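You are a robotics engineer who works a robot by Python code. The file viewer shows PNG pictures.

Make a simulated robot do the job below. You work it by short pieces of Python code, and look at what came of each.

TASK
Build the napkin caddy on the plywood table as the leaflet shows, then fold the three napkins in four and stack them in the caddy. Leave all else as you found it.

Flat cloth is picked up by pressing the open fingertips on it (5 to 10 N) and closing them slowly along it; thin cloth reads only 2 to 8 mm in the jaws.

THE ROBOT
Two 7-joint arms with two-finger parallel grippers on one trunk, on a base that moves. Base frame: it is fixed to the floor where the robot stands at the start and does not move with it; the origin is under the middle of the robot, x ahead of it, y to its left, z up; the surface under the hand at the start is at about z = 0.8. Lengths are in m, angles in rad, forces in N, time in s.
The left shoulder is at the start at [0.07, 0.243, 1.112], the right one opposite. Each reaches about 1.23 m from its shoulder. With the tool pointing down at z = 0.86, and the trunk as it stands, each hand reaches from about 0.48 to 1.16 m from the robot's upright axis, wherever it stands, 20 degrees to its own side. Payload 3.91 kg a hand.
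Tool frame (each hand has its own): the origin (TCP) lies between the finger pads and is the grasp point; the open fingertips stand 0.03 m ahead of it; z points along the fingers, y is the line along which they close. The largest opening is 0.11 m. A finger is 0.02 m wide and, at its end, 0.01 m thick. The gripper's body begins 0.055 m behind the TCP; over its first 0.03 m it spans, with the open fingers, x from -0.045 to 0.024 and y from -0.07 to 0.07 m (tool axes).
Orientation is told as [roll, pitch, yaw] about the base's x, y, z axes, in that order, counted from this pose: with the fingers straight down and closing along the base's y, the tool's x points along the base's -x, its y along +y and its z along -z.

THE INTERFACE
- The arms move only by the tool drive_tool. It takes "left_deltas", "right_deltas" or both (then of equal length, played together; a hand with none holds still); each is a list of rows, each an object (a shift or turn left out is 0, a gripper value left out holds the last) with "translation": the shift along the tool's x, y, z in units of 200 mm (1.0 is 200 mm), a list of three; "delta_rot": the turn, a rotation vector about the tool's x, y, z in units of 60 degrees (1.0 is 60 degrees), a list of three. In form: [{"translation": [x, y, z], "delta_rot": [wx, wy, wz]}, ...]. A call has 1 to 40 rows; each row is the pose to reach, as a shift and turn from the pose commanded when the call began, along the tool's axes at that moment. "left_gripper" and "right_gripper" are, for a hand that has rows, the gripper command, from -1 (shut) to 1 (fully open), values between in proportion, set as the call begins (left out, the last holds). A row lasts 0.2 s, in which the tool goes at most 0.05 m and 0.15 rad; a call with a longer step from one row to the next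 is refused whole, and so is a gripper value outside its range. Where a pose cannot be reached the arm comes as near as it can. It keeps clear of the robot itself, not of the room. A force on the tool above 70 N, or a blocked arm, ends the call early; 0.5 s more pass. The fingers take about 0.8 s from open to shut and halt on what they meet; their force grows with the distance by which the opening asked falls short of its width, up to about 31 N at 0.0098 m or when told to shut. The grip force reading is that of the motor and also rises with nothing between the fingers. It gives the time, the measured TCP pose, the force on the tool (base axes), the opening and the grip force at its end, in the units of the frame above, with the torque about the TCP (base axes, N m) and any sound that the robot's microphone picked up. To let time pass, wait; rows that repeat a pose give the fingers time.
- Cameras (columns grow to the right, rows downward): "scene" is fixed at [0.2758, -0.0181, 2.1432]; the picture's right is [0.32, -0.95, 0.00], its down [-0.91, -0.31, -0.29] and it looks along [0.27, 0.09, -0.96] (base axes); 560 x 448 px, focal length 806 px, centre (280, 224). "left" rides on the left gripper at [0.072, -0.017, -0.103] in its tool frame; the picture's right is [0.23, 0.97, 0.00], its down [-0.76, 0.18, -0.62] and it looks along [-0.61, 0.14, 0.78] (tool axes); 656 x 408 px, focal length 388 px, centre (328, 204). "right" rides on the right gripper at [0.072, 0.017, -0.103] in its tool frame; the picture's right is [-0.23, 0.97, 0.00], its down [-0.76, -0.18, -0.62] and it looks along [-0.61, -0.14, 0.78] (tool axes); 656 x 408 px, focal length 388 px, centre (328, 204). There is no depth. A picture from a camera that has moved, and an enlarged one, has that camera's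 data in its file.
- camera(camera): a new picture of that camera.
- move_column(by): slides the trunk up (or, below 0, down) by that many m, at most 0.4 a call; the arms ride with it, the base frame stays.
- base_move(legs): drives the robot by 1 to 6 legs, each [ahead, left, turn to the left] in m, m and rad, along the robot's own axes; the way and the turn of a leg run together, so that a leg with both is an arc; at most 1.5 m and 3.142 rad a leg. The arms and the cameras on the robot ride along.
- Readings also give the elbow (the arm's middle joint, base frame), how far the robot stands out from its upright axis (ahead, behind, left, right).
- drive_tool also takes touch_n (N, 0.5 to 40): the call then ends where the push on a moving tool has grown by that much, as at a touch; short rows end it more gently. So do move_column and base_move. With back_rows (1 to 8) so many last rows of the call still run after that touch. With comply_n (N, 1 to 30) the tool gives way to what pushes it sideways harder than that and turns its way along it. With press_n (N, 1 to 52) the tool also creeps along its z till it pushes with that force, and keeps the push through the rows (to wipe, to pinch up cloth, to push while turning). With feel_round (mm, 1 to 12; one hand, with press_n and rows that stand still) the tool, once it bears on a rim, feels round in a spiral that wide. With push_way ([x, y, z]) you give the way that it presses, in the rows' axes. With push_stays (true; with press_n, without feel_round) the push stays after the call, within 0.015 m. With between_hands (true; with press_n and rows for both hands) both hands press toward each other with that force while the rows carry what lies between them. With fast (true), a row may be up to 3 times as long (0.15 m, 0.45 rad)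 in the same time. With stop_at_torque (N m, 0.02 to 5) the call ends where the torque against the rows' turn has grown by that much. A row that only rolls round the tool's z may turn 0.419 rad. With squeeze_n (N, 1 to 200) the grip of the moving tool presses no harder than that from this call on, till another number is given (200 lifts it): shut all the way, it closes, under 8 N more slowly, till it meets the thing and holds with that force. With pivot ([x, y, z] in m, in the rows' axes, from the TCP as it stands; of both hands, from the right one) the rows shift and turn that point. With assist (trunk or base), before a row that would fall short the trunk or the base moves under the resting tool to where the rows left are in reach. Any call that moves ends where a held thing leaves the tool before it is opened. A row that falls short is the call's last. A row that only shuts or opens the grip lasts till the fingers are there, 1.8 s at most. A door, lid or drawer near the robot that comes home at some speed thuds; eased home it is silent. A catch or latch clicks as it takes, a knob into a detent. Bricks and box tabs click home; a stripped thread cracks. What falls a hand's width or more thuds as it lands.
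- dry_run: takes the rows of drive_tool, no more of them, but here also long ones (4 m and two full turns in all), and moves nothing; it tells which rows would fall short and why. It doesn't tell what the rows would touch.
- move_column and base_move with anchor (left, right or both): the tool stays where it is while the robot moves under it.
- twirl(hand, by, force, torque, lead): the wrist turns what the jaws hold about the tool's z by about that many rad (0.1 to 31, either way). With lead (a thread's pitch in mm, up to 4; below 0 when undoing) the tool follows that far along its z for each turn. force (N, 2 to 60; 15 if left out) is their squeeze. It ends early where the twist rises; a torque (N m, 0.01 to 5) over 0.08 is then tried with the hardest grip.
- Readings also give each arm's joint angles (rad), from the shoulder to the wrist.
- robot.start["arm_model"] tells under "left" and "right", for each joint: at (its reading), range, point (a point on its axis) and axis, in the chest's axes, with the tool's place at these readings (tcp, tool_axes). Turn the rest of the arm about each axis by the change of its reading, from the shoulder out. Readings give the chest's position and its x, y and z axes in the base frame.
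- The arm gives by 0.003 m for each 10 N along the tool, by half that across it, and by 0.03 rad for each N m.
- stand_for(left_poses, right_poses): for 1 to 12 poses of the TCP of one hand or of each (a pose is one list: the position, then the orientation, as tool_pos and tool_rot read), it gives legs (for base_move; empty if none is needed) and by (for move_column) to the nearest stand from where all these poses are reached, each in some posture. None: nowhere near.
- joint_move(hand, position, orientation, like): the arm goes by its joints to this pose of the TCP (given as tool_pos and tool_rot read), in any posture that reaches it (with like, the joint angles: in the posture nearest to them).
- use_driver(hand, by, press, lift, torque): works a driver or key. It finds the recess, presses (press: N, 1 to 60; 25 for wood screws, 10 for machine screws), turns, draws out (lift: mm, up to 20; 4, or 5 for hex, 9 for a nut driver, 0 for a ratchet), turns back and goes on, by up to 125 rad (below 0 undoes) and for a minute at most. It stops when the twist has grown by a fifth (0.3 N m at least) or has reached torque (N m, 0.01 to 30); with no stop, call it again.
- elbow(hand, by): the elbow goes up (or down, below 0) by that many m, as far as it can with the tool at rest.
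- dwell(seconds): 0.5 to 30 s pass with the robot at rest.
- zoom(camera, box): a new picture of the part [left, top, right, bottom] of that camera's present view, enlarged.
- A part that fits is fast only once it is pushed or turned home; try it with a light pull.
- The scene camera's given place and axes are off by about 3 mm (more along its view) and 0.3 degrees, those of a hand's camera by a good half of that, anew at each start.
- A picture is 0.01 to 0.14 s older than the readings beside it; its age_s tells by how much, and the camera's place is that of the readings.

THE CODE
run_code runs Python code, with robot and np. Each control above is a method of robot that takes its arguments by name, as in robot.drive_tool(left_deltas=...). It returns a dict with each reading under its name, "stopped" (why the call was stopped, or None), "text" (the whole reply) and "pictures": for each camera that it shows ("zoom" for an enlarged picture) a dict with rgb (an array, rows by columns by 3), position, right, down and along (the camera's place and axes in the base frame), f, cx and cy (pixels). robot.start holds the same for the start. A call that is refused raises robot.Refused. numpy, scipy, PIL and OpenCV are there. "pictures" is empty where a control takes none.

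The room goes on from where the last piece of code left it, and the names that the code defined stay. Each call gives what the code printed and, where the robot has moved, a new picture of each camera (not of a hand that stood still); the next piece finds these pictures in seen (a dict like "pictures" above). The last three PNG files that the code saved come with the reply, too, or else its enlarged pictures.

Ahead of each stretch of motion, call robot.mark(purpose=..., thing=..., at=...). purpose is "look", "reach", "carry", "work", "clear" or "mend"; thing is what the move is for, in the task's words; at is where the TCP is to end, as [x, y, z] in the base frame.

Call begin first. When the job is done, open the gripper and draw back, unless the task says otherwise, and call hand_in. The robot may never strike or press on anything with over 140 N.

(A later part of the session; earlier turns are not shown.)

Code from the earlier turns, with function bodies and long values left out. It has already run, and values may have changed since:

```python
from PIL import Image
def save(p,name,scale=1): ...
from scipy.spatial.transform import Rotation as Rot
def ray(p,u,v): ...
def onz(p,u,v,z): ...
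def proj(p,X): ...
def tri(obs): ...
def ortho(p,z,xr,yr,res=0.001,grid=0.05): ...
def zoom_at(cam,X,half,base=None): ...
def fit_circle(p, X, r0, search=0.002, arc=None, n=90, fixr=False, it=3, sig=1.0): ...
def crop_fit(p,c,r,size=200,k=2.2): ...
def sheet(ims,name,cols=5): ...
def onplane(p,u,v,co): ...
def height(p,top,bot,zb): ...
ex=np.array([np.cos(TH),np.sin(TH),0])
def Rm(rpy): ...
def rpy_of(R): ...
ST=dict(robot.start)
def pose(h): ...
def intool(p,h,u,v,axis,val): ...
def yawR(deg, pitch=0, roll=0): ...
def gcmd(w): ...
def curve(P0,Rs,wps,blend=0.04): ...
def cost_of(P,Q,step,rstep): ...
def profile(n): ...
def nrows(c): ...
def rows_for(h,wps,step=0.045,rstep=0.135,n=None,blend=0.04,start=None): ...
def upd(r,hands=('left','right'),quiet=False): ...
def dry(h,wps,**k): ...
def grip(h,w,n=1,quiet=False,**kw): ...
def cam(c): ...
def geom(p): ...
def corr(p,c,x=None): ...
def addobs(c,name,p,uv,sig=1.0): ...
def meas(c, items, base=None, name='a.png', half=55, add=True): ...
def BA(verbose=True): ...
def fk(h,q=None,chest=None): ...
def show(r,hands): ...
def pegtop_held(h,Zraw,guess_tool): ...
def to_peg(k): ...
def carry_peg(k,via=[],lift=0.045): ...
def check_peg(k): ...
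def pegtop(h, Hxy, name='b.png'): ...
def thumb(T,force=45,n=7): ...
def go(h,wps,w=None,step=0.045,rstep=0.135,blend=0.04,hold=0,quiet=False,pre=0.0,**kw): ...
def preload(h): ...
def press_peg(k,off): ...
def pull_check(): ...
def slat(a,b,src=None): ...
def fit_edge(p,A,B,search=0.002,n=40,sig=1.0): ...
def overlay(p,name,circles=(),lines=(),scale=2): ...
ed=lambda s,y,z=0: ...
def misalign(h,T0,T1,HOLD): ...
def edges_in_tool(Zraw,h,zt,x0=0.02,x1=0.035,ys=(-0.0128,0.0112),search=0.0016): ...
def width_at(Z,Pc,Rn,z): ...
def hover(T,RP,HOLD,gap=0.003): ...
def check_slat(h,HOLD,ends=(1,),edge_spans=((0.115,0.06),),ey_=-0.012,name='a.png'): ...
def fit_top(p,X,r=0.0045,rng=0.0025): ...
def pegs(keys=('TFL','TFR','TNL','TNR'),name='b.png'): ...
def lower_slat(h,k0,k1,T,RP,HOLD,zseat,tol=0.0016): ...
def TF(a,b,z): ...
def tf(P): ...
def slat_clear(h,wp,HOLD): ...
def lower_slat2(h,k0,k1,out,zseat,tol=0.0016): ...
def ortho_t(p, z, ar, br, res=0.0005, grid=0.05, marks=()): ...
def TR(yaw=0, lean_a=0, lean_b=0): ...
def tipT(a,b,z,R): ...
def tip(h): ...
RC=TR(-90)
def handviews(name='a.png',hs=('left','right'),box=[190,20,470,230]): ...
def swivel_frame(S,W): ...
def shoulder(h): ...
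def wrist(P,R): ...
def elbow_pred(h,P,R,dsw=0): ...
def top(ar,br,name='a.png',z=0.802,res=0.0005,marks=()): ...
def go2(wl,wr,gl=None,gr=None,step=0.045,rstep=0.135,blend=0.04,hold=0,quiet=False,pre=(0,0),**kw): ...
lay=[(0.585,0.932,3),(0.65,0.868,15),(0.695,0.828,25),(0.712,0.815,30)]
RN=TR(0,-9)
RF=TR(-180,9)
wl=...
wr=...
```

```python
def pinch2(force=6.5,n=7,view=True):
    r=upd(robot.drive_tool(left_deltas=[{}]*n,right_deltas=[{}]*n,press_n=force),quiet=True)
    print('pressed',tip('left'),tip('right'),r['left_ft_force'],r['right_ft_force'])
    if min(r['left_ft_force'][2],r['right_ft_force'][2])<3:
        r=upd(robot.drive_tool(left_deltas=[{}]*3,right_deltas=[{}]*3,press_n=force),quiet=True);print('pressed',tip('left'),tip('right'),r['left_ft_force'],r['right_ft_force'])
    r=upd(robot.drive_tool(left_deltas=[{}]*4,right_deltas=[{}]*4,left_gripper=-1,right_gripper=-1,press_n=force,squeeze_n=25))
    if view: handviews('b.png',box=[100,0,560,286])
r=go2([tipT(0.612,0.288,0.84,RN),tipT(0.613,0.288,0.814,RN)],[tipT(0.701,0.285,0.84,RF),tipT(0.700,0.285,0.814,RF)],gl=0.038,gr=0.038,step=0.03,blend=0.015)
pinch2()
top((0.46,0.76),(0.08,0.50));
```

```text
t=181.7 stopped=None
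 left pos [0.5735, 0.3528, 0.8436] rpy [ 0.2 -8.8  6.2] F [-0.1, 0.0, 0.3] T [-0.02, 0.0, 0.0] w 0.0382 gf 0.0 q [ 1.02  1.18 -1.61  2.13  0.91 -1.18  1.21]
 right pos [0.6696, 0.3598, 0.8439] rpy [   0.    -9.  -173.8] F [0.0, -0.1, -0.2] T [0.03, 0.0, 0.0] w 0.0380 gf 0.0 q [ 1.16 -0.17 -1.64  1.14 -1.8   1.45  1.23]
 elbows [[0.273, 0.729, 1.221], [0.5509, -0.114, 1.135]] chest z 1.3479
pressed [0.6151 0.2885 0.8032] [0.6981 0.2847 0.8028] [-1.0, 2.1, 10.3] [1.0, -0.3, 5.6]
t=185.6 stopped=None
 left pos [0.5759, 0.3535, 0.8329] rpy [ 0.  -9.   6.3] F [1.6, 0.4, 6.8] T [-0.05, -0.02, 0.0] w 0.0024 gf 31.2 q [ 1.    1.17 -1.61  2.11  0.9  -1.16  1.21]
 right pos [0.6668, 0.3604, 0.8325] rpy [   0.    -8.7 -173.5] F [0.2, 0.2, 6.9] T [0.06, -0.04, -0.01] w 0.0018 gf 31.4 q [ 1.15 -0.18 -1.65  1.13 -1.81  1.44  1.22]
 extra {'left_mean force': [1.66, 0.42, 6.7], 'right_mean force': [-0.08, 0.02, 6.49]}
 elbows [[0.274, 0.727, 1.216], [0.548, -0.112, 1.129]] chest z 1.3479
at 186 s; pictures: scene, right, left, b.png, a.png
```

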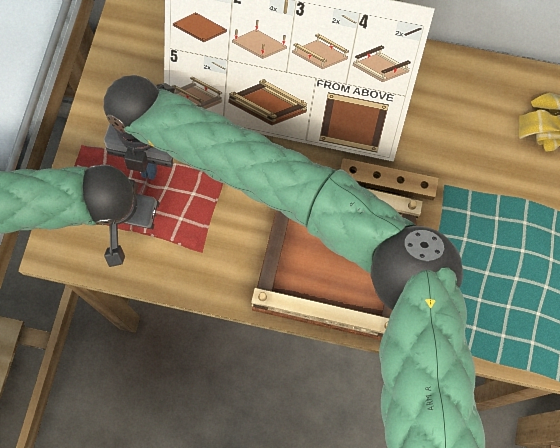

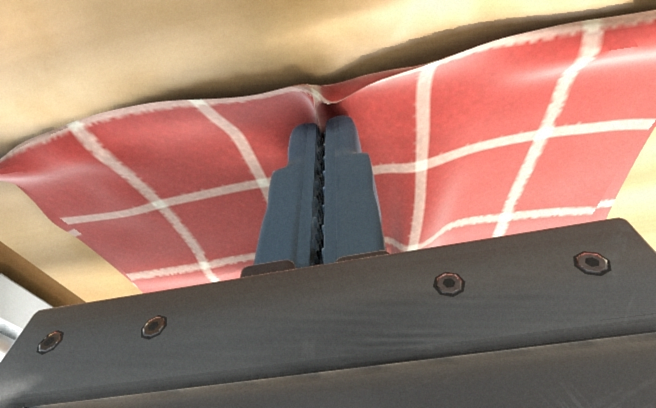

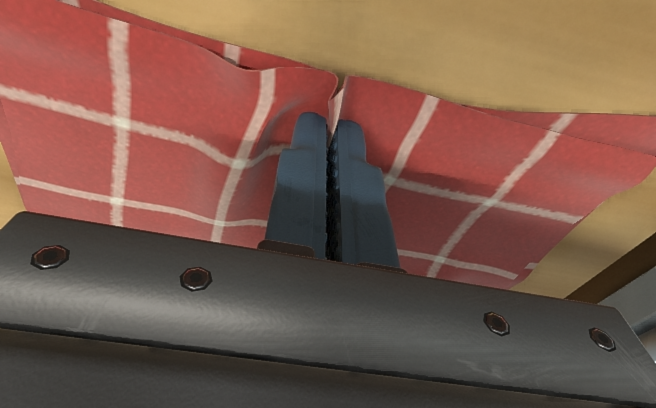

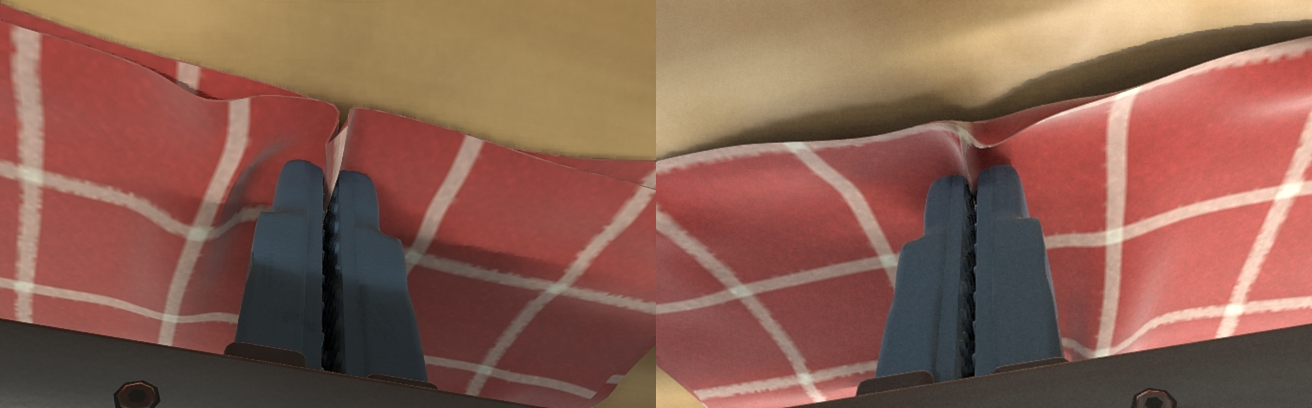

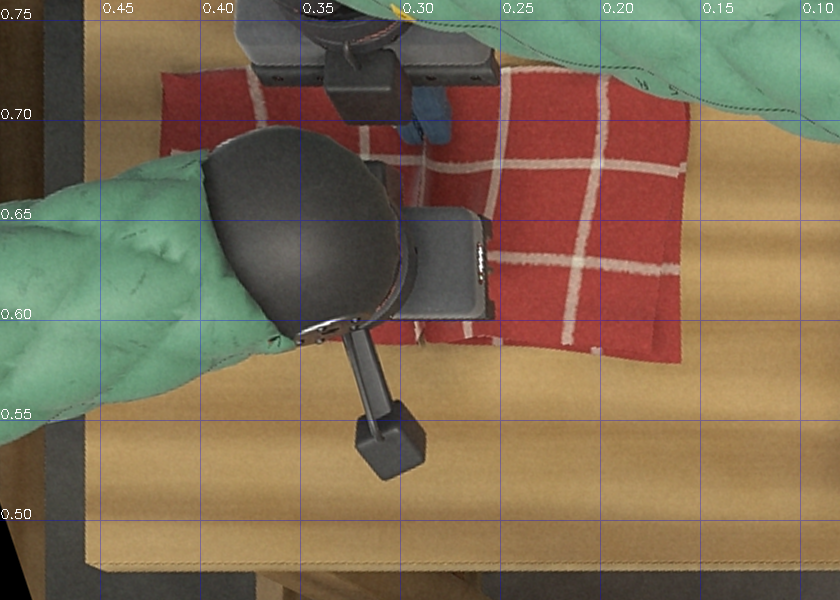

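```python
robot.mark(purpose='work',thing='fold the red napkin in four',at=list(tipT(0.585,0.22,0.965,RN)[0]))
tl,tr_=tip('left'),tip('right');DL=tl-(tl+tr_)/2;DL[2]=0;print(tl,tr_,DL)
def both(path,near='left',lean_a=9):
    # path: centre a, b, tip z, lean toward +ey
    wn=[];wf=[]
    for a,b,z,l in path:
        Rb=Rot.from_rotvec(-ex*np.radians(l)).as_matrix()
        wn.append(tipT(a+DL[0],b+DL[1],z,Rb@RN));wf.append(tipT(a-DL[0],b-DL[1],z,Rb@RF))
    return (wn,wf) if near=='left' else (wf,wn)
wl,wr=both([(0.656,0.2865,0.90,0),(0.645,0.27,0.965,0)])
r=go2(wl,wr,step=0.02,blend=0.03,pre=(preload('left'),preload('right')),hold=2)
handviews('b.png',box=[100,0,560,286]);top((0.46,0.80),(0.08,0.50));
```

```text
[0.6158 0.2885 0.8033] [0.6976 0.2854 0.8028] [-0.0409  0.0015  0.    ]
t=188.1 stopped=None
 left pos [0.5659, 0.335, 0.9952] rpy [ 0.  -8.9  6.3] F [1.8, 0.6, -0.7] T [-0.06, -0.02, -0.01] w 0.0024 gf 31.1 q [ 1.17  1.25 -1.49  2.31  1.11 -1.38  1.21]
 right pos [0.658, 0.3416, 0.9948] rpy [   0.2   -9.4 -174.1] F [-1.7, -0.1, -0.3] T [0.01, 0.05, 0.01] w 0.0018 gf 30.8 q [ 1.29 -0.1  -1.54  1.36 -1.7   1.6   1.35]
 extra {'left_mean force': [1.76, 0.49, -0.61], 'right_mean force': [-1.66, -0.21, -0.24]}
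 elbows [[0.262, 0.743, 1.27], [0.584, -0.152, 1.204]] chest z 1.3482
at 189 s; pictures: scene, right, left, b.png, a.png
```

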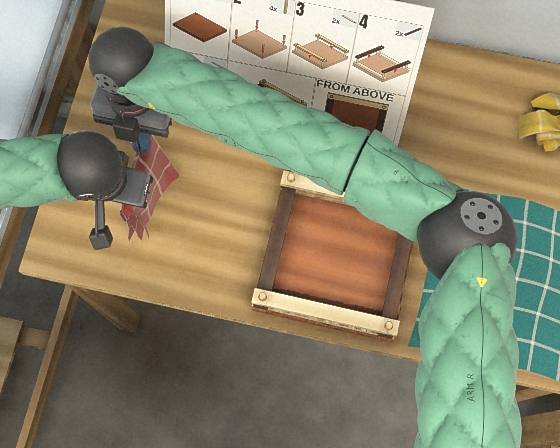

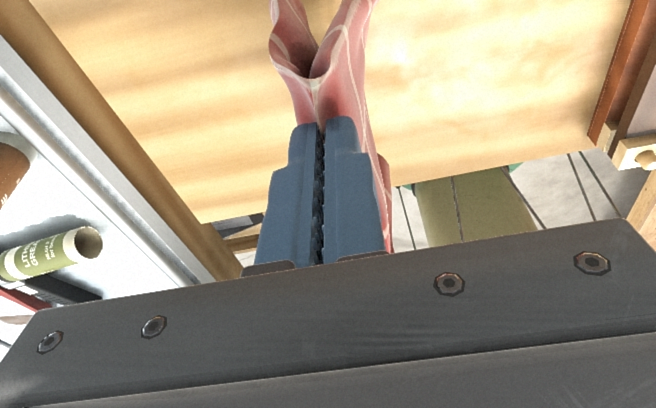

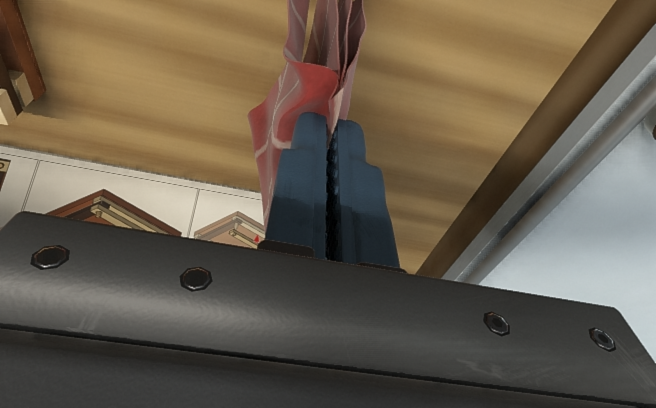

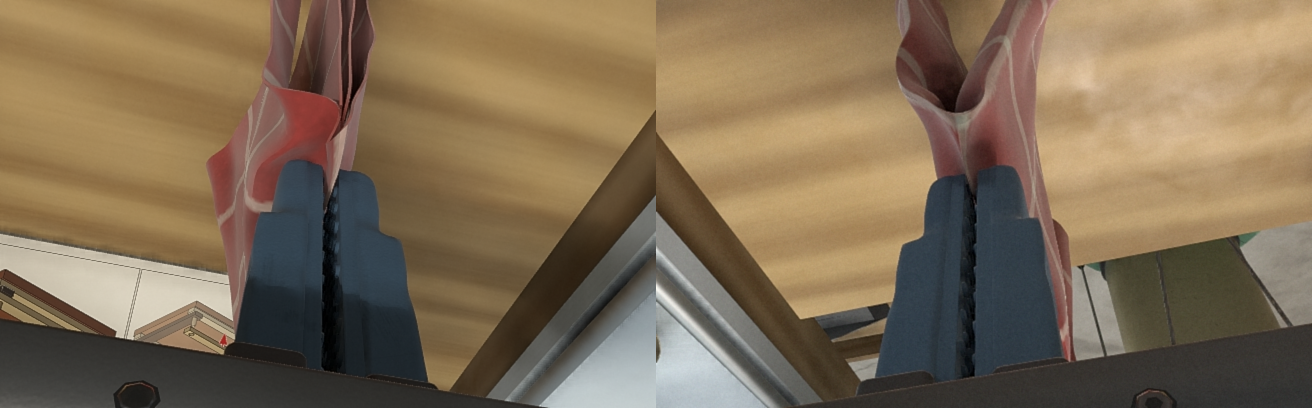

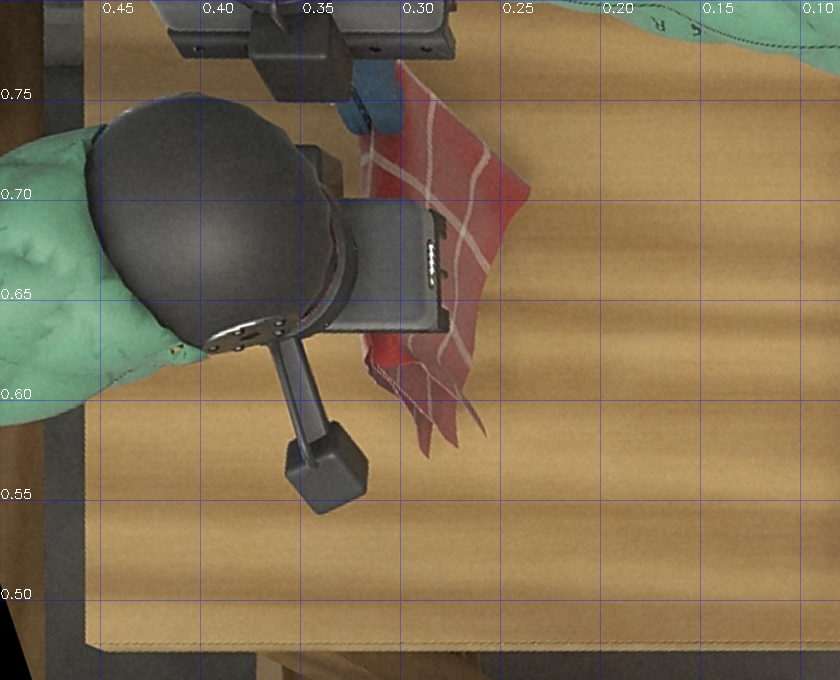

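```python
path=[(0.622,0.12,0.948,0),(0.621,0.025,0.945,-4),(0.621,-0.04,0.893,-14),(0.621,-0.09,0.85,-24),(0.621,-0.121,0.834,-30)]
wl,wr=both(path)
go2(wl,wr,step=0.024,blend=0.025,dry=True)
print(elbow_pred('left',*wl[-1]),elbow_pred('right',*wr[-1]),elbow_pred('right',*wr[-3]))
```

```text
every row is in reach
[0.5829 0.3071 1.1866] [ 0.4259 -0.5613  1.11  ] [ 0.5043 -0.484   1.1476]
at 190 s; pictures: scene
```

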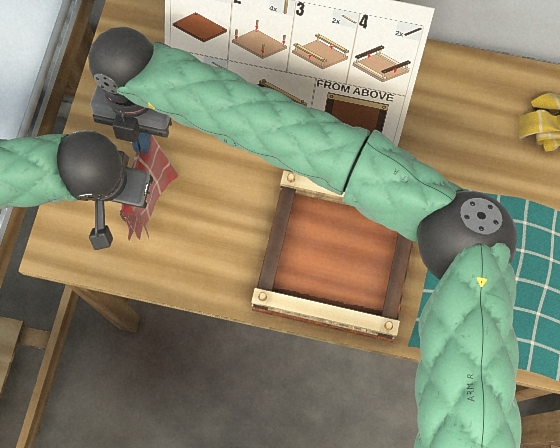

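```python
robot.mark(purpose='carry',thing='red napkin into the caddy',at=list(wl[-1][0]))
w1,w2=both([(0.622,0.105,0.948,0)])
r=go2(w1,w2,step=0.03)
print(elbow_pred('right',*wr[-1]),elbow_pred('right',*wr[-3]))
top((0.46,0.80),(-0.20,0.30));
```

```text
t=191.9 stopped=None
 left pos [0.5612, 0.1691, 0.9772] rpy [ 0.  -8.8  6.3] F [0.3, 0.4, -0.2] T [-0.04, 0.0, -0.02] w 0.0024 gf 31.0 q [ 1.16  0.91 -1.52  2.31  1.03 -1.52  1.51]
 right pos [0.6518, 0.1765, 0.9771] rpy [   0.    -8.7 -173.5] F [-0.2, 0.0, -0.3] T [0.0, 0.02, -0.01] w 0.0018 gf 31.2 q [ 1.28  0.21 -1.56  1.67 -1.72  1.58  1.36]
 elbows [[0.4, 0.647, 1.205], [0.584, -0.316, 1.193]] chest z 1.348
[ 0.4365 -0.563   1.1193] [ 0.5138 -0.4837  1.1581]
at 192 s; pictures: scene, right, left, a.png
```

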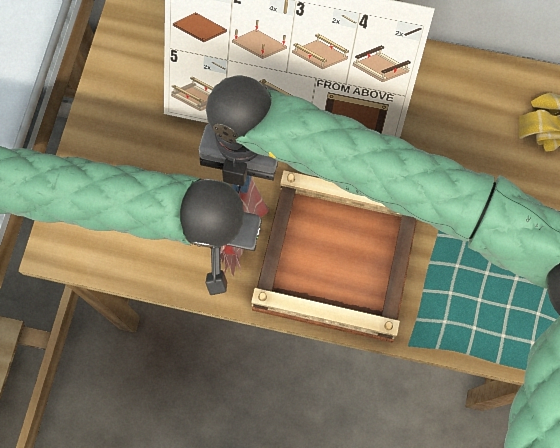

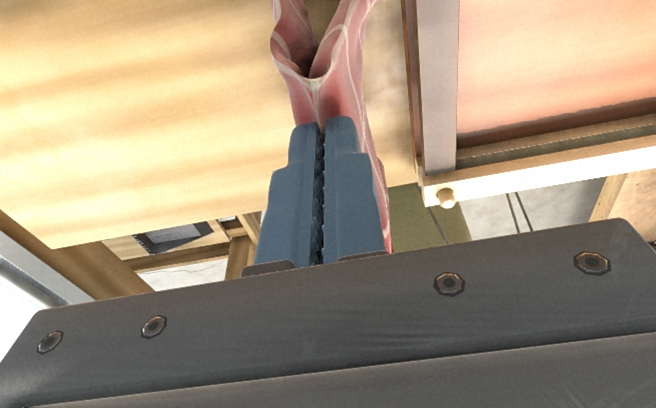

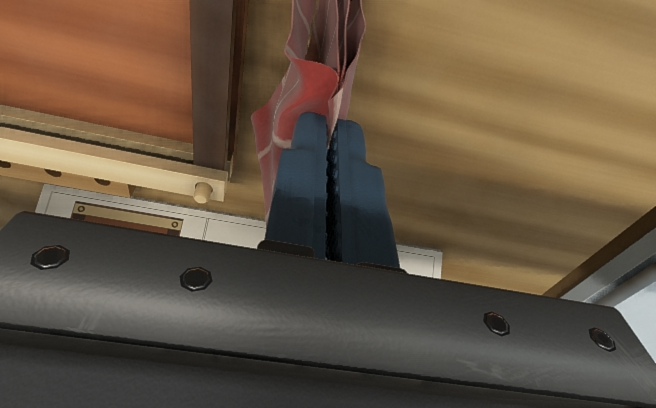

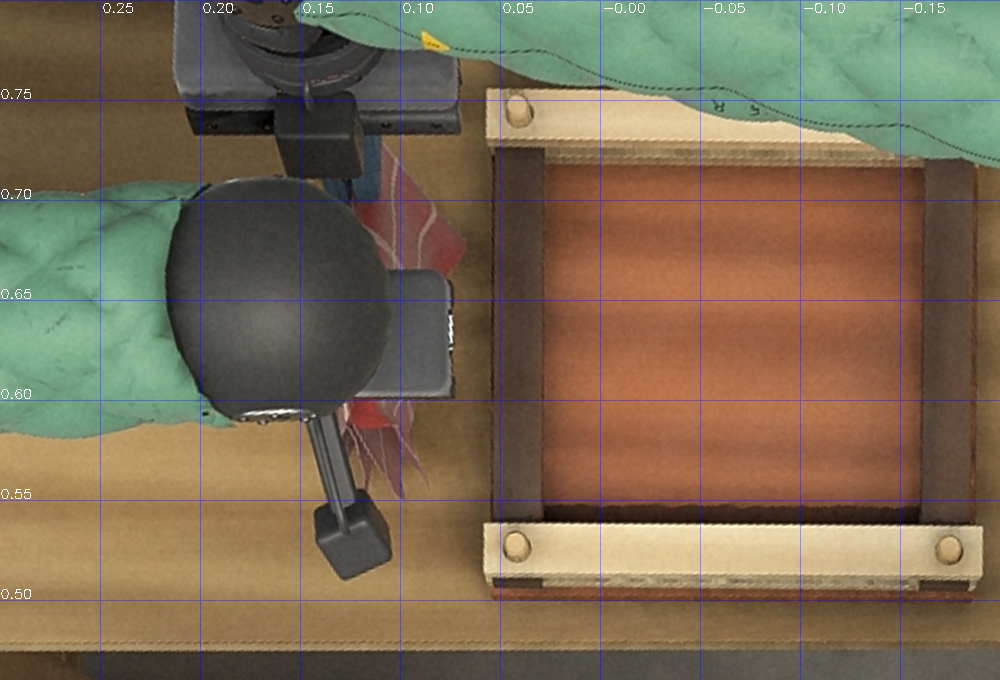

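```python
r=upd(robot.elbow(hand='right',by=0.07),['right'])
wl,wr=both(path[1:]);print(elbow_pred('right',*wr[-1]))
r=go2(wl,wr,step=0.018,blend=0.025,hold=1)
handviews('b.png',box=[100,0,560,286]);top((0.46,0.80),(-0.25,0.15));
```

```text
t=194.0 stopped=None
 right pos [0.652, 0.1764, 0.9772] rpy [  -0.1   -8.7 -173.6] F [-0.5, 0.0, -0.5] T [0.0, -0.03, 0.0] w 0.0018 gf 30.5 q [ 1.4   0.2  -1.7   1.68 -1.62  1.45  1.37]
 elbows [[0.598, -0.314, 1.25]] chest z 1.3477
[ 0.4634 -0.5656  1.1745]
t=198.8 stopped=None
 left pos [0.5876, -0.0714, 0.8593] rpy [30.2 -7.8  1.9] F [0.4, 0.3, -0.1] T [0.05, -0.05, -0.02] w 0.0024 gf 31.4 q [ 1.33  0.17 -1.95  1.78  1.2  -1.77  1.79]
 right pos [0.678, -0.0638, 0.8591] rpy [ -30.3   -8.  -169.1] F [-1.3, 0.9, 0.3] T [-0.14, -0.09, 0.02] w 0.0018 gf 30.7 q [ 1.12  0.71 -1.59  1.76 -1.49  1.03  0.76]
 elbows [[0.59, 0.301, 1.208], [0.4611, -0.567, 1.159]] chest z 1.3477
at 199 s; pictures: scene, right, left, b.png, a.png
```

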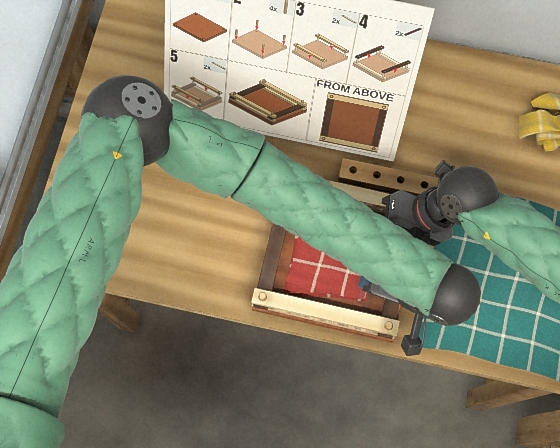

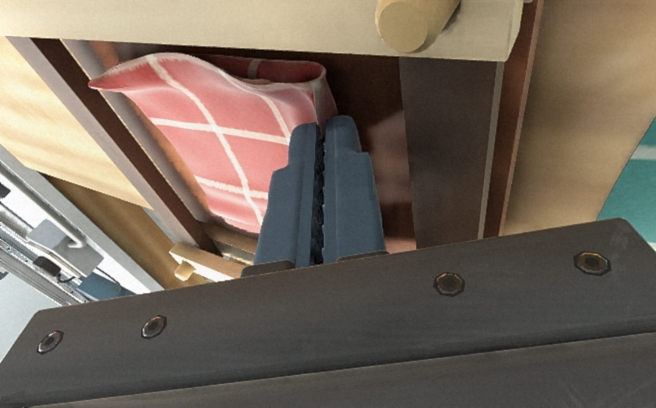

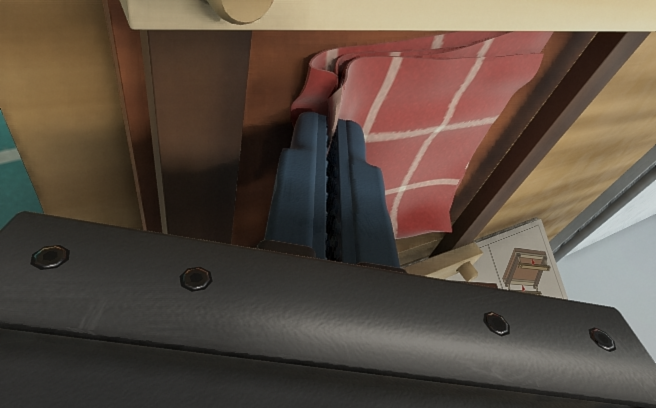

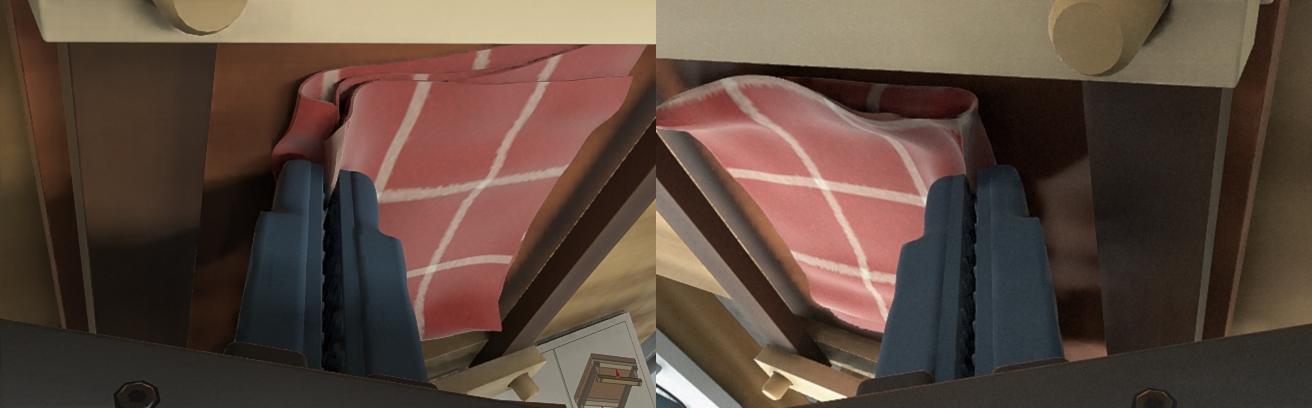

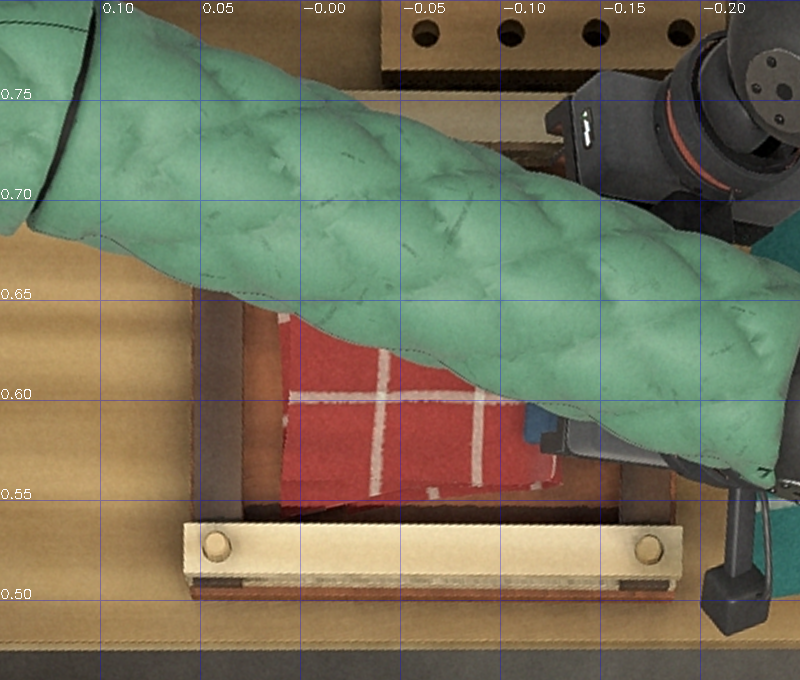

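```python
robot.mark(purpose='clear',thing='red napkin',at=list(both([(0.621,-0.155,0.89,-30)])[0][0][0]))
r=upd(robot.drive_tool(left_deltas=[{}],right_deltas=[{}],left_gripper=gcmd(0.018),right_gripper=gcmd(0.018)),quiet=True)
w1,w2=both([(0.621,-0.152,0.882,-30)])
wl=w1+[tipT(0.585,-0.13,0.94,TR(-20,-5,-10)),tipT(0.60,-0.10,0.97,TR(-75,0,0))]
wr=w2+[tipT(0.68,-0.27,0.96,TR(-160,5,-10)),tipT(0.66,-0.44,1.02,TR(-100,0,32))]
print(elbow_pred('right',*wr[-1]),elbow_pred('right',*wr[-2]),tf(wrist(*wr[-1])),tf(wrist(*wl[-1])))
go2(wl,wr,step=0.03,blend=0.02,dry=True)
```

```text
[ 0.4003 -0.6601  1.2518] [ 0.4288 -0.6325  1.237 ] [ 0.66   -0.3234  1.2066] [ 0.6  -0.1   1.19]
every row is in reach
at 199 s; pictures: scene, right, left
```

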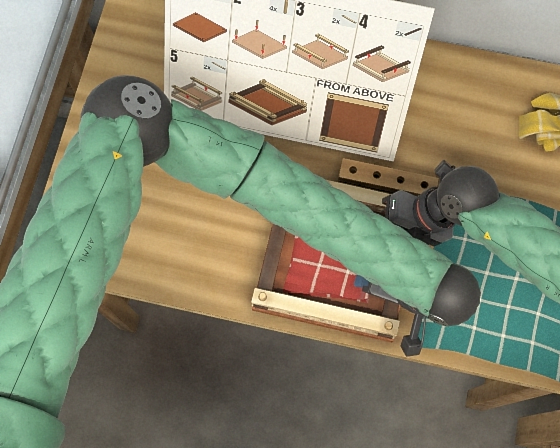

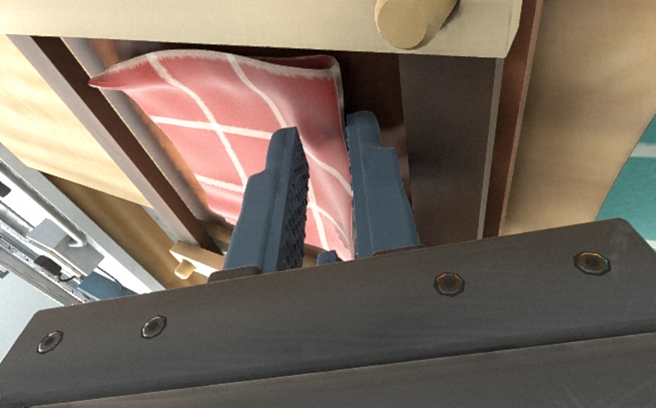

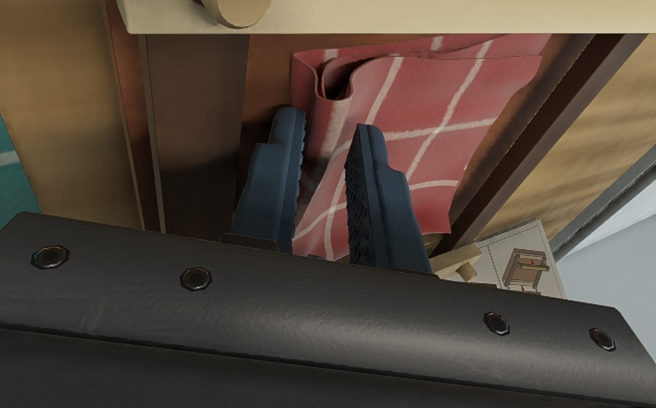

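```python
robot.mark(purpose='look',thing='workbench beside the teal napkin',at=list(wr[-1][0]))
r=go2(wl,wr,step=0.035,blend=0.02)
VB=cam('right');save(VB,'b.png',2)
top((0.46,0.80),(-0.25,0.15));
```

```text
t=203.2 stopped=None
 left pos [0.608, -0.0347, 1.0005] rpy [ -0.1   0.1 -68.8] F [-0.1, 0.4, -0.6] T [-0.06, -0.02, -0.01] w 0.0184 gf 0.1 q [ 1.49  0.47 -1.79  2.03  1.38 -1.37  0.38]
 right pos [0.7011, -0.3491, 1.0452] rpy [  6.2 -31.4 -95.6] F [0.3, -1.0, -1.6] T [0.0, 0.05, -0.05] w 0.0178 gf 0.1 q [ 1.6   0.93 -1.88  2.   -1.99  1.77 -0.4 ]
 elbows [[0.566, 0.456, 1.303], [0.421, -0.655, 1.349]] chest z 1.3489
at 203 s; pictures: scene, right, left, b.png, a.png
```

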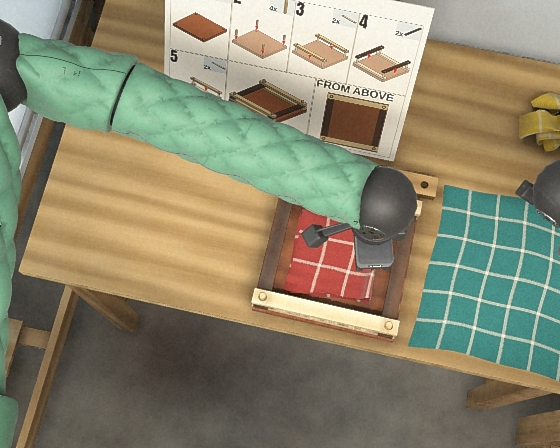

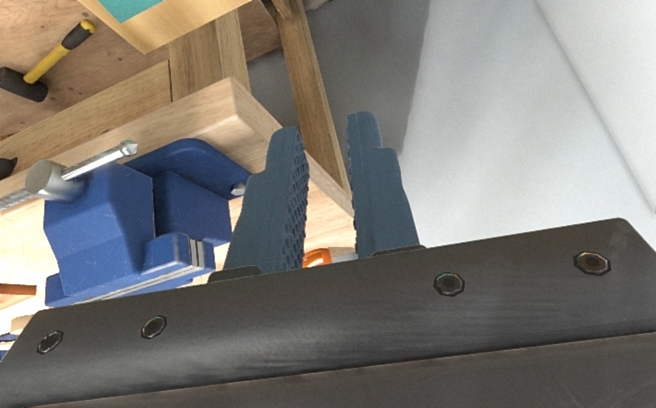

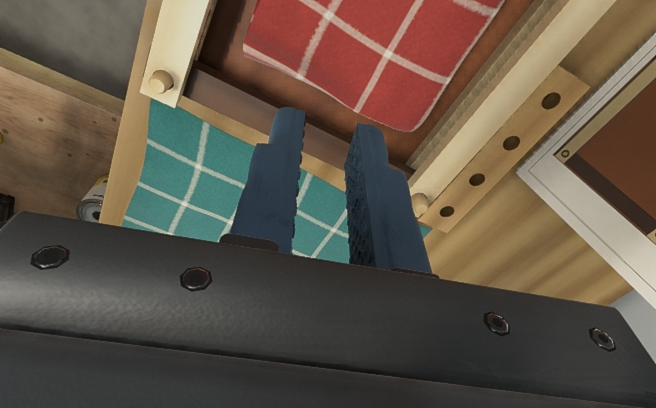

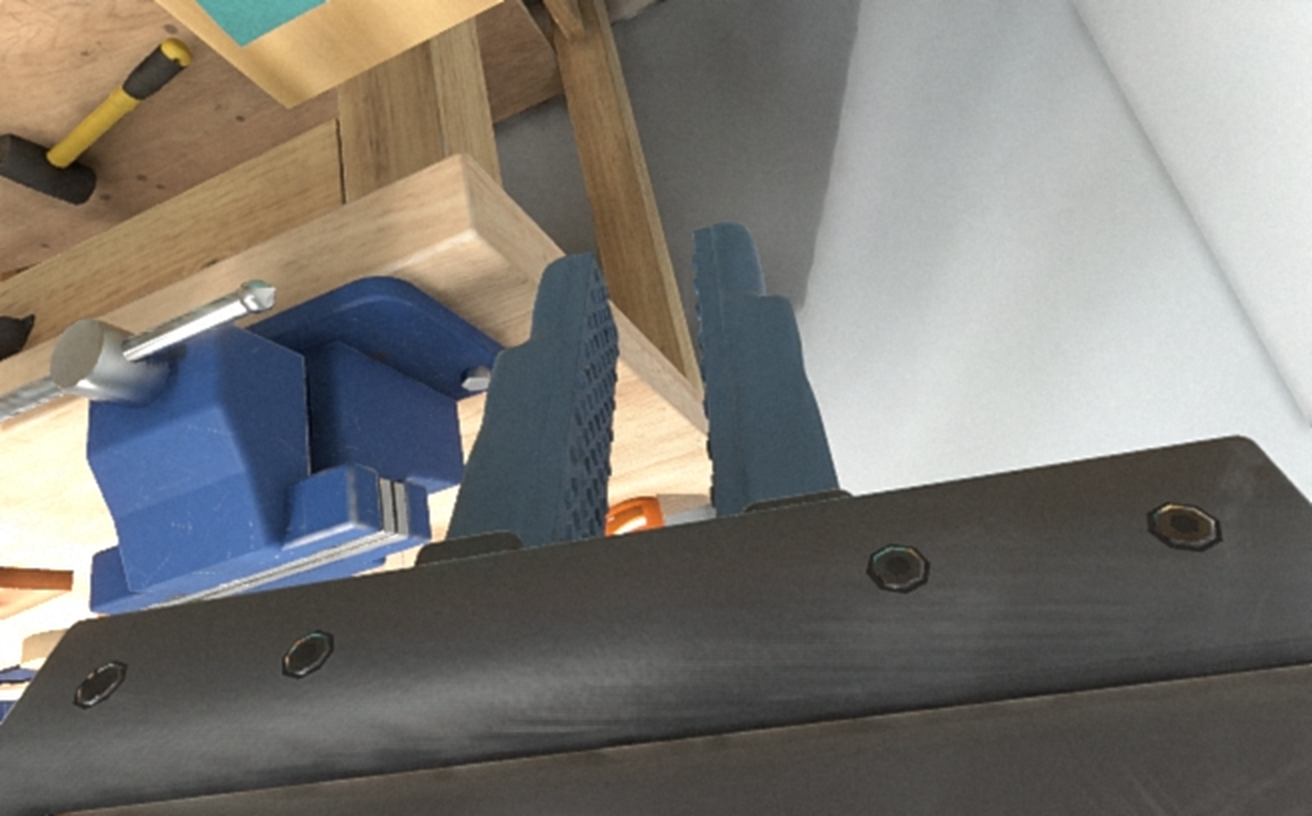

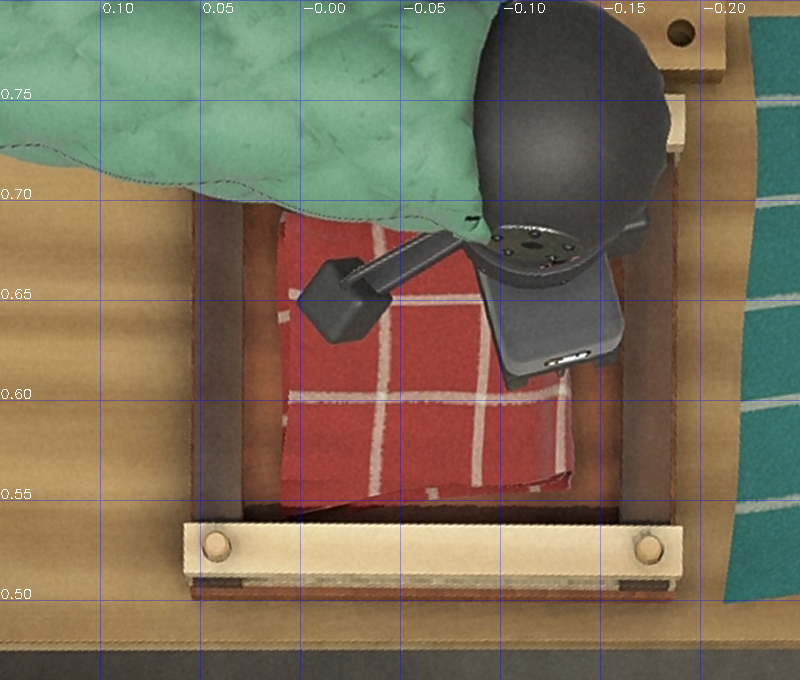

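```python
VBc=corr(VB,'right');print(tf(VBc['position']))
for nm,uv in dict(corner=(470,232),cornerlow=(463,154)).items():
    print(nm,[np.round(tf(onz(VBc,uv[0]/2,uv[1]/2,z)),3).tolist() for z in (0.82,0.86,0.9,0.94)])
for nm,uv in dict(jawFar=(362,527),jawFarRear=(428,540),jawNear=(92,610),frontTop=(128,590),handleEnd=(262,297),knob=(75,357),frontLow=(228,326),basecorner=(385,280)).items():
    print(nm,[np.round(tf(onz(VBc,uv[0]/2,uv[1]/2,z)),3).tolist() for z in (0.88,0.92,0.96,1.0,1.03,1.06)])
print(tf(np.array([0.526,-0.535,1.09])),tf(np.array([0.5872,-0.5631,0])),tf(np.array([0.5199,-0.5715,0])))
Image.fromarray(ortho_t(corr(cam('left'),'left'),0.822,(0.50,0.74),(-0.19,0.06),0.0004)).save('a.png')
```

```text
[ 0.6878 -0.3097  1.0965]
corner [[0.51, -0.647, 0.82], [0.536, -0.598, 0.86], [0.562, -0.549, 0.9], [0.587, -0.5, 0.94]]
cornerlow [[0.542, -0.59, 0.82], [0.563, -0.55, 0.86], [0.585, -0.509, 0.9], [0.606, -0.469, 0.94]]
jawFar [[0.227, -0.893, 0.88], [0.312, -0.785, 0.92], [0.398, -0.678, 0.96], [0.483, -0.57, 1.0], [0.546, -0.489, 1.03], [0.61, -0.408, 1.06]]
jawFarRear [[0.23, -0.991, 0.88], [0.314, -0.865, 0.92], [0.399, -0.739, 0.96], [0.484, -0.614, 1.0], [0.547, -0.519, 1.03], [0.611, -0.425, 1.06]]
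jawNear [[-0.089, -0.877, 0.88], [0.055, -0.772, 0.92], [0.198, -0.668, 0.96], [0.342, -0.563, 1.0], [0.449, -0.484, 1.03], [0.557, -0.405, 1.06]]
frontTop [[-0.015, -0.857, 0.88], [0.115, -0.756, 0.92], [0.245, -0.655, 0.96], [0.375, -0.554, 1.0], [0.472, -0.478, 1.03], [0.569, -0.402, 1.06]]
handleEnd [[0.446, -0.558, 0.88], [0.49, -0.512, 0.92], [0.535, -0.467, 0.96], [0.58, -0.421, 1.0], [0.613, -0.386, 1.03], [0.647, -0.352, 1.06]]
knob [[0.345, -0.545, 0.88], [0.409, -0.501, 0.92], [0.472, -0.458, 0.96], [0.535, -0.415, 1.0], [0.583, -0.382, 1.03], [0.63, -0.349, 1.06]]
frontLow [[0.416, -0.568, 0.88], [0.466, -0.52, 0.92], [0.516, -0.472, 0.96], [0.566, -0.425, 1.0], [0.604, -0.389, 1.03], [0.642, -0.353, 1.06]]
basecorner [[0.497, -0.581, 0.88], [0.532, -0.531, 0.92], [0.567, -0.481, 0.96], [0.603, -0.431, 1.0], [0.629, -0.393, 1.03], [0.656, -0.356, 1.06]]
[ 0.4644 -0.5892  1.09  ] [ 0.5222 -0.6239  0.    ] [ 0.4544 -0.6249  0.    ]
at 203 s; pictures: a.png
```

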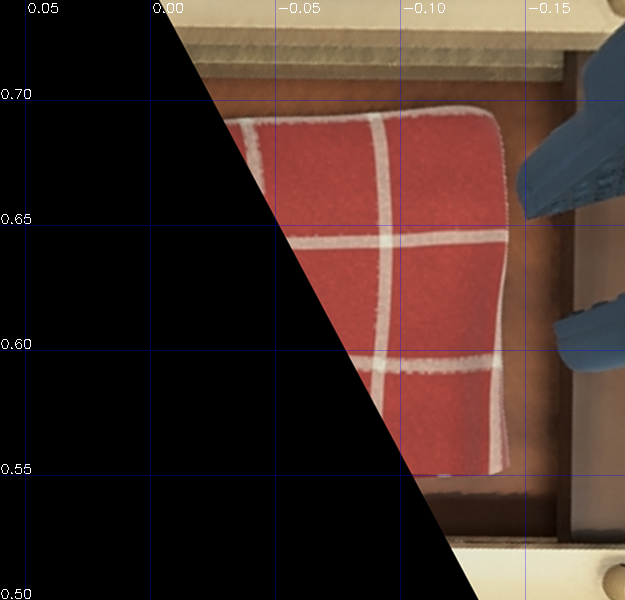

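```python
BOXES=[((0.33,-0.80,0.8),(0.49,-0.55,1.01)),((0.32,-0.56,0.86),(0.50,-0.48,0.945)),((-1,-1.3,0),(0.545,-0.585,0.865))]
def arm_clear(P,R,E=None):
    E=tf(elbow_pred('right',P,R) if E is None else np.array(E));W=tf(wrist(P,R));m=1
    for t in np.linspace(0,1,21):
        q=W+(E-W)*t;rad=0.05 if t<0.6 else 0.05+(t-0.6)*0.09
        for lo,hi in BOXES: m=min(m,np.linalg.norm(np.maximum(0,np.maximum(np.array(lo)-q,q-np.array(hi))))-rad)
    return round(m,3)
RG=TR(-92)
wl=[tipT(0.645,-0.24,0.90,RG),tipT(0.649,-0.246,0.814,RG)];wr=[tipT(0.641,-0.484,0.90,RG),tipT(0.641,-0.486,0.814,RG)]
print(arm_clear(*wr[-1]),elbow_pred('right',*wr[-1]),elbow_pred('left',*wl[-1]))
go2(wl,wr,step=0.04,blend=0.03,dry=True)
robot.mark(purpose='reach',thing='teal napkin, centre line',at=list(tipT(0.641,-0.486,0.801,RG)[0]))
r=go2(wl,wr,gl=0.036,gr=0.036,step=0.035,blend=0.03)
print(arm_clear(*pose('right'),ST['right_elbow']))
```

```text
0.044 [ 0.3331 -0.704   1.2471] [0.5945 0.2923 1.2139]
every row is in reach
t=205.5 stopped=None
 left pos [0.6717, -0.1735, 0.8443] rpy [  0.2   0.1 -85.6] F [0.1, 0.2, -0.4] T [-0.02, 0.04, -0.01] w 0.0364 gf 0.1 q [ 1.33  0.17 -1.87  1.59  1.3  -1.24  0.01]
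 right pos [0.6903, -0.4141, 0.8434] rpy [  0.3   0.1 -85.7] F [0.2, -0.2, -0.2] T [0.02, 0.04, 0.0] w 0.0358 gf 0.0 q [ 1.32  1.08 -1.85  1.81 -1.84  1.11 -0.84]
 elbows [[0.591, 0.297, 1.211], [0.343, -0.7041, 1.268]] chest z 1.3479
0.049
at 205 s; pictures: scene, right, left
```

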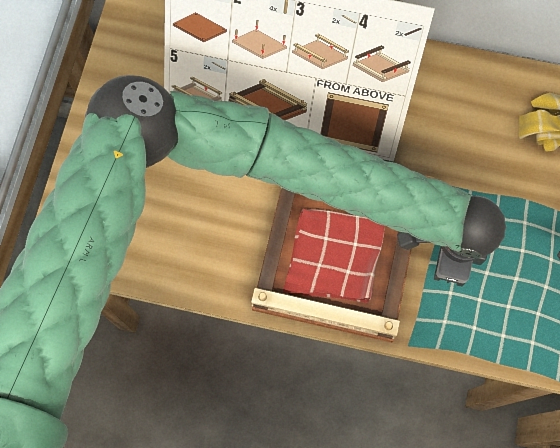

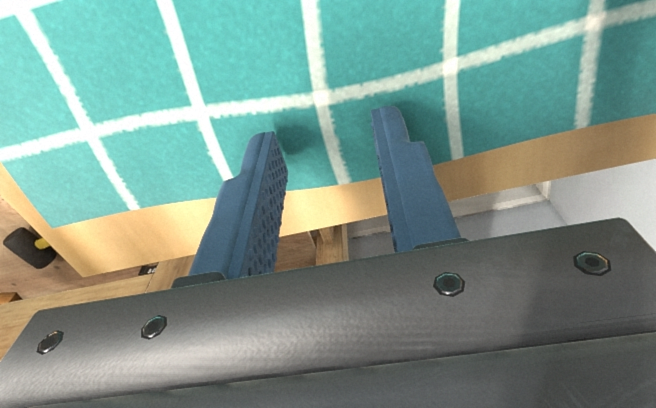

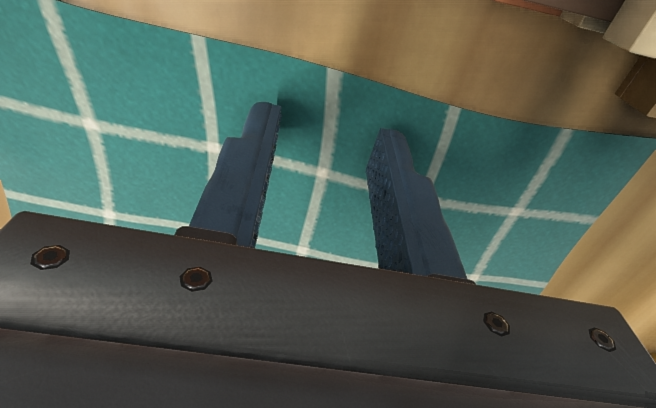

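```python
pinch2(view=False)
if min(ST['left_grip_width'],ST['right_grip_width'])>0.001:
    tl,tr_=tip('left'),tip('right');print(tl,tr_)
    robot.mark(purpose='work',thing='fold the teal napkin in half',at=list(tipT(0.755,-0.487,0.815,RC)[0]))
    r=go2([tipT(tl[0],tl[1],0.89,RG),tipT(0.632,-0.249,0.945,RC)],[tipT(tr_[0],tr_[1],0.89,RG),tipT(0.632,-0.249-np.linalg.norm(tl-tr_),0.945,RC)],step=0.022,blend=0.025,pre=(preload('left'),preload('right')),hold=1)
handviews('b.png',box=[100,0,560,286])
```

```text
pressed [ 0.6488 -0.2458  0.8012] [ 0.6417 -0.487   0.8012] [0.9, -1.0, 8.2] [1.3, 0.4, 5.2]
t=209.0 stopped=None
 left pos [0.6719, -0.1737, 0.8312] rpy [  0.    0.2 -85.9] F [-0.5, -0.9, 6.3] T [-0.04, 0.0, 0.02] w 0.0018 gf 31.0 q [ 1.31  0.16 -1.87  1.56  1.3  -1.24 -0.01]
 right pos [0.6911, -0.4139, 0.8311] rpy [  0.1   0.  -85.8] F [0.1, 0.8, 6.3] T [-0.03, 0.05, -0.01] w 0.0018 gf 24.9 q [ 1.3   1.07 -1.85  1.79 -1.84  1.1  -0.84]
 extra {'left_mean force': [-0.54, -0.89, 6.43], 'right_mean force': [-0.06, 0.78, 6.23]}
 elbows [[0.589, 0.294, 1.201], [0.347, -0.7, 1.262]] chest z 1.3479
[ 0.6489 -0.246   0.8012] [ 0.6418 -0.4869  0.8011]
t=211.2 stopped=None
 left pos [0.6553, -0.1777, 0.9757] rpy [  0.1   0.1 -83.5] F [-0.2, -0.2, -0.4] T [-0.07, -0.02, -0.02] w 0.0018 gf 31.4 q [ 1.46  0.2  -1.77  1.74  1.41 -1.37  0.11]
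 right pos [0.6817, -0.4179, 0.9749] rpy [  0.1   0.2 -83.7] F [0.2, 0.7, -0.6] T [0.0, 0.06, -0.01] w 0.0018 gf 24.7 q [ 1.45  1.18 -1.77  1.94 -1.74  1.29 -0.89]
 elbows [[0.603, 0.314, 1.279], [0.307, -0.729, 1.313]] chest z 1.3477
at 211 s; pictures: scene, right, left, b.png
```

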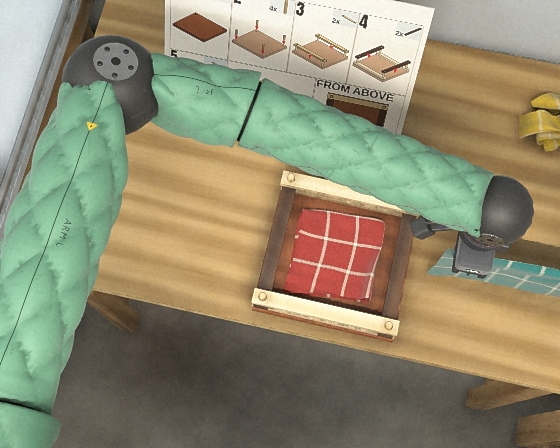

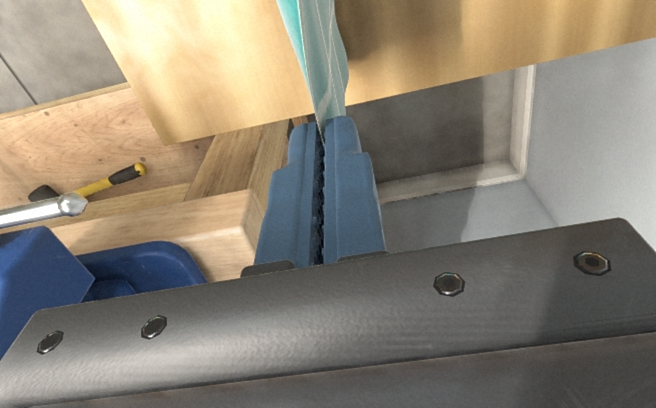

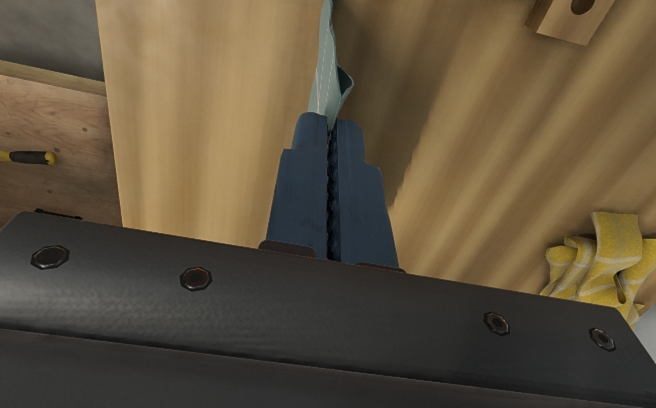

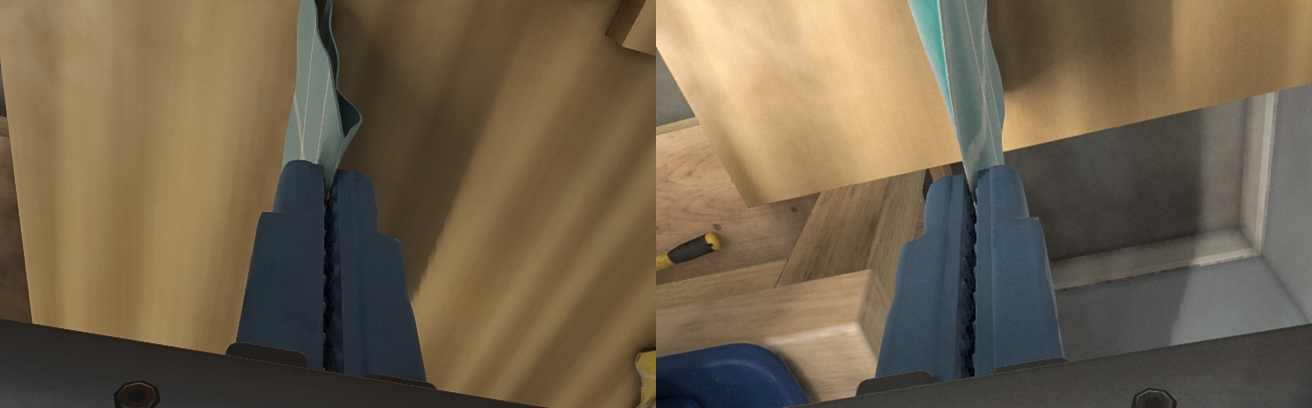

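```python
bl,br_=tip('left')[1],tip('right')[1]
lay=[(0.642,0.931,3),(0.705,0.868,15),(0.750,0.828,25),(0.767,0.815,30)]
wl=[tipT(a,bl,z,TR(-90,l)) for a,z,l in lay];wr=[tipT(a,br_,z,TR(-90,l)) for a,z,l in lay]
go2(wl,wr,step=0.02,blend=0.02,dry=True)
r=go2(wl,wr,step=0.02,blend=0.02)
robot.mark(purpose='clear',thing='teal napkin',at=list(tipT(0.78,br_,0.875,TR(-90,15))[0]))
r=upd(robot.drive_tool(left_deltas=[{}],right_deltas=[{}],left_gripper=gcmd(0.024),right_gripper=gcmd(0.024)),quiet=True)
handviews('b.png',box=[100,0,560,286]);top((0.55,0.85),(-0.55,-0.18));
```

```text
every row is in reach
t=216.0 stopped=None
 left pos [0.8044, -0.1625, 0.8408] rpy [-30.1  -0.4 -83.7] F [0.0, 0.0, -0.2] T [-0.03, 0.0, 0.02] w 0.0018 gf 31.3 q [ 1.23  0.02 -1.68  0.92  1.81 -1.55 -0.59]
 right pos [0.8306, -0.402, 0.8413] rpy [-30.   -0.2 -83.7] F [-0.6, -0.3, -0.1] T [0.1, -0.09, -0.02] w 0.0018 gf 24.5 q [ 1.33  0.69 -1.82  1.14 -1.41  1.61 -1.24]
 elbows [[0.58, 0.218, 1.166], [0.4949, -0.559, 1.234]] chest z 1.3482
at 217 s; pictures: scene, right, left, b.png, a.png
```

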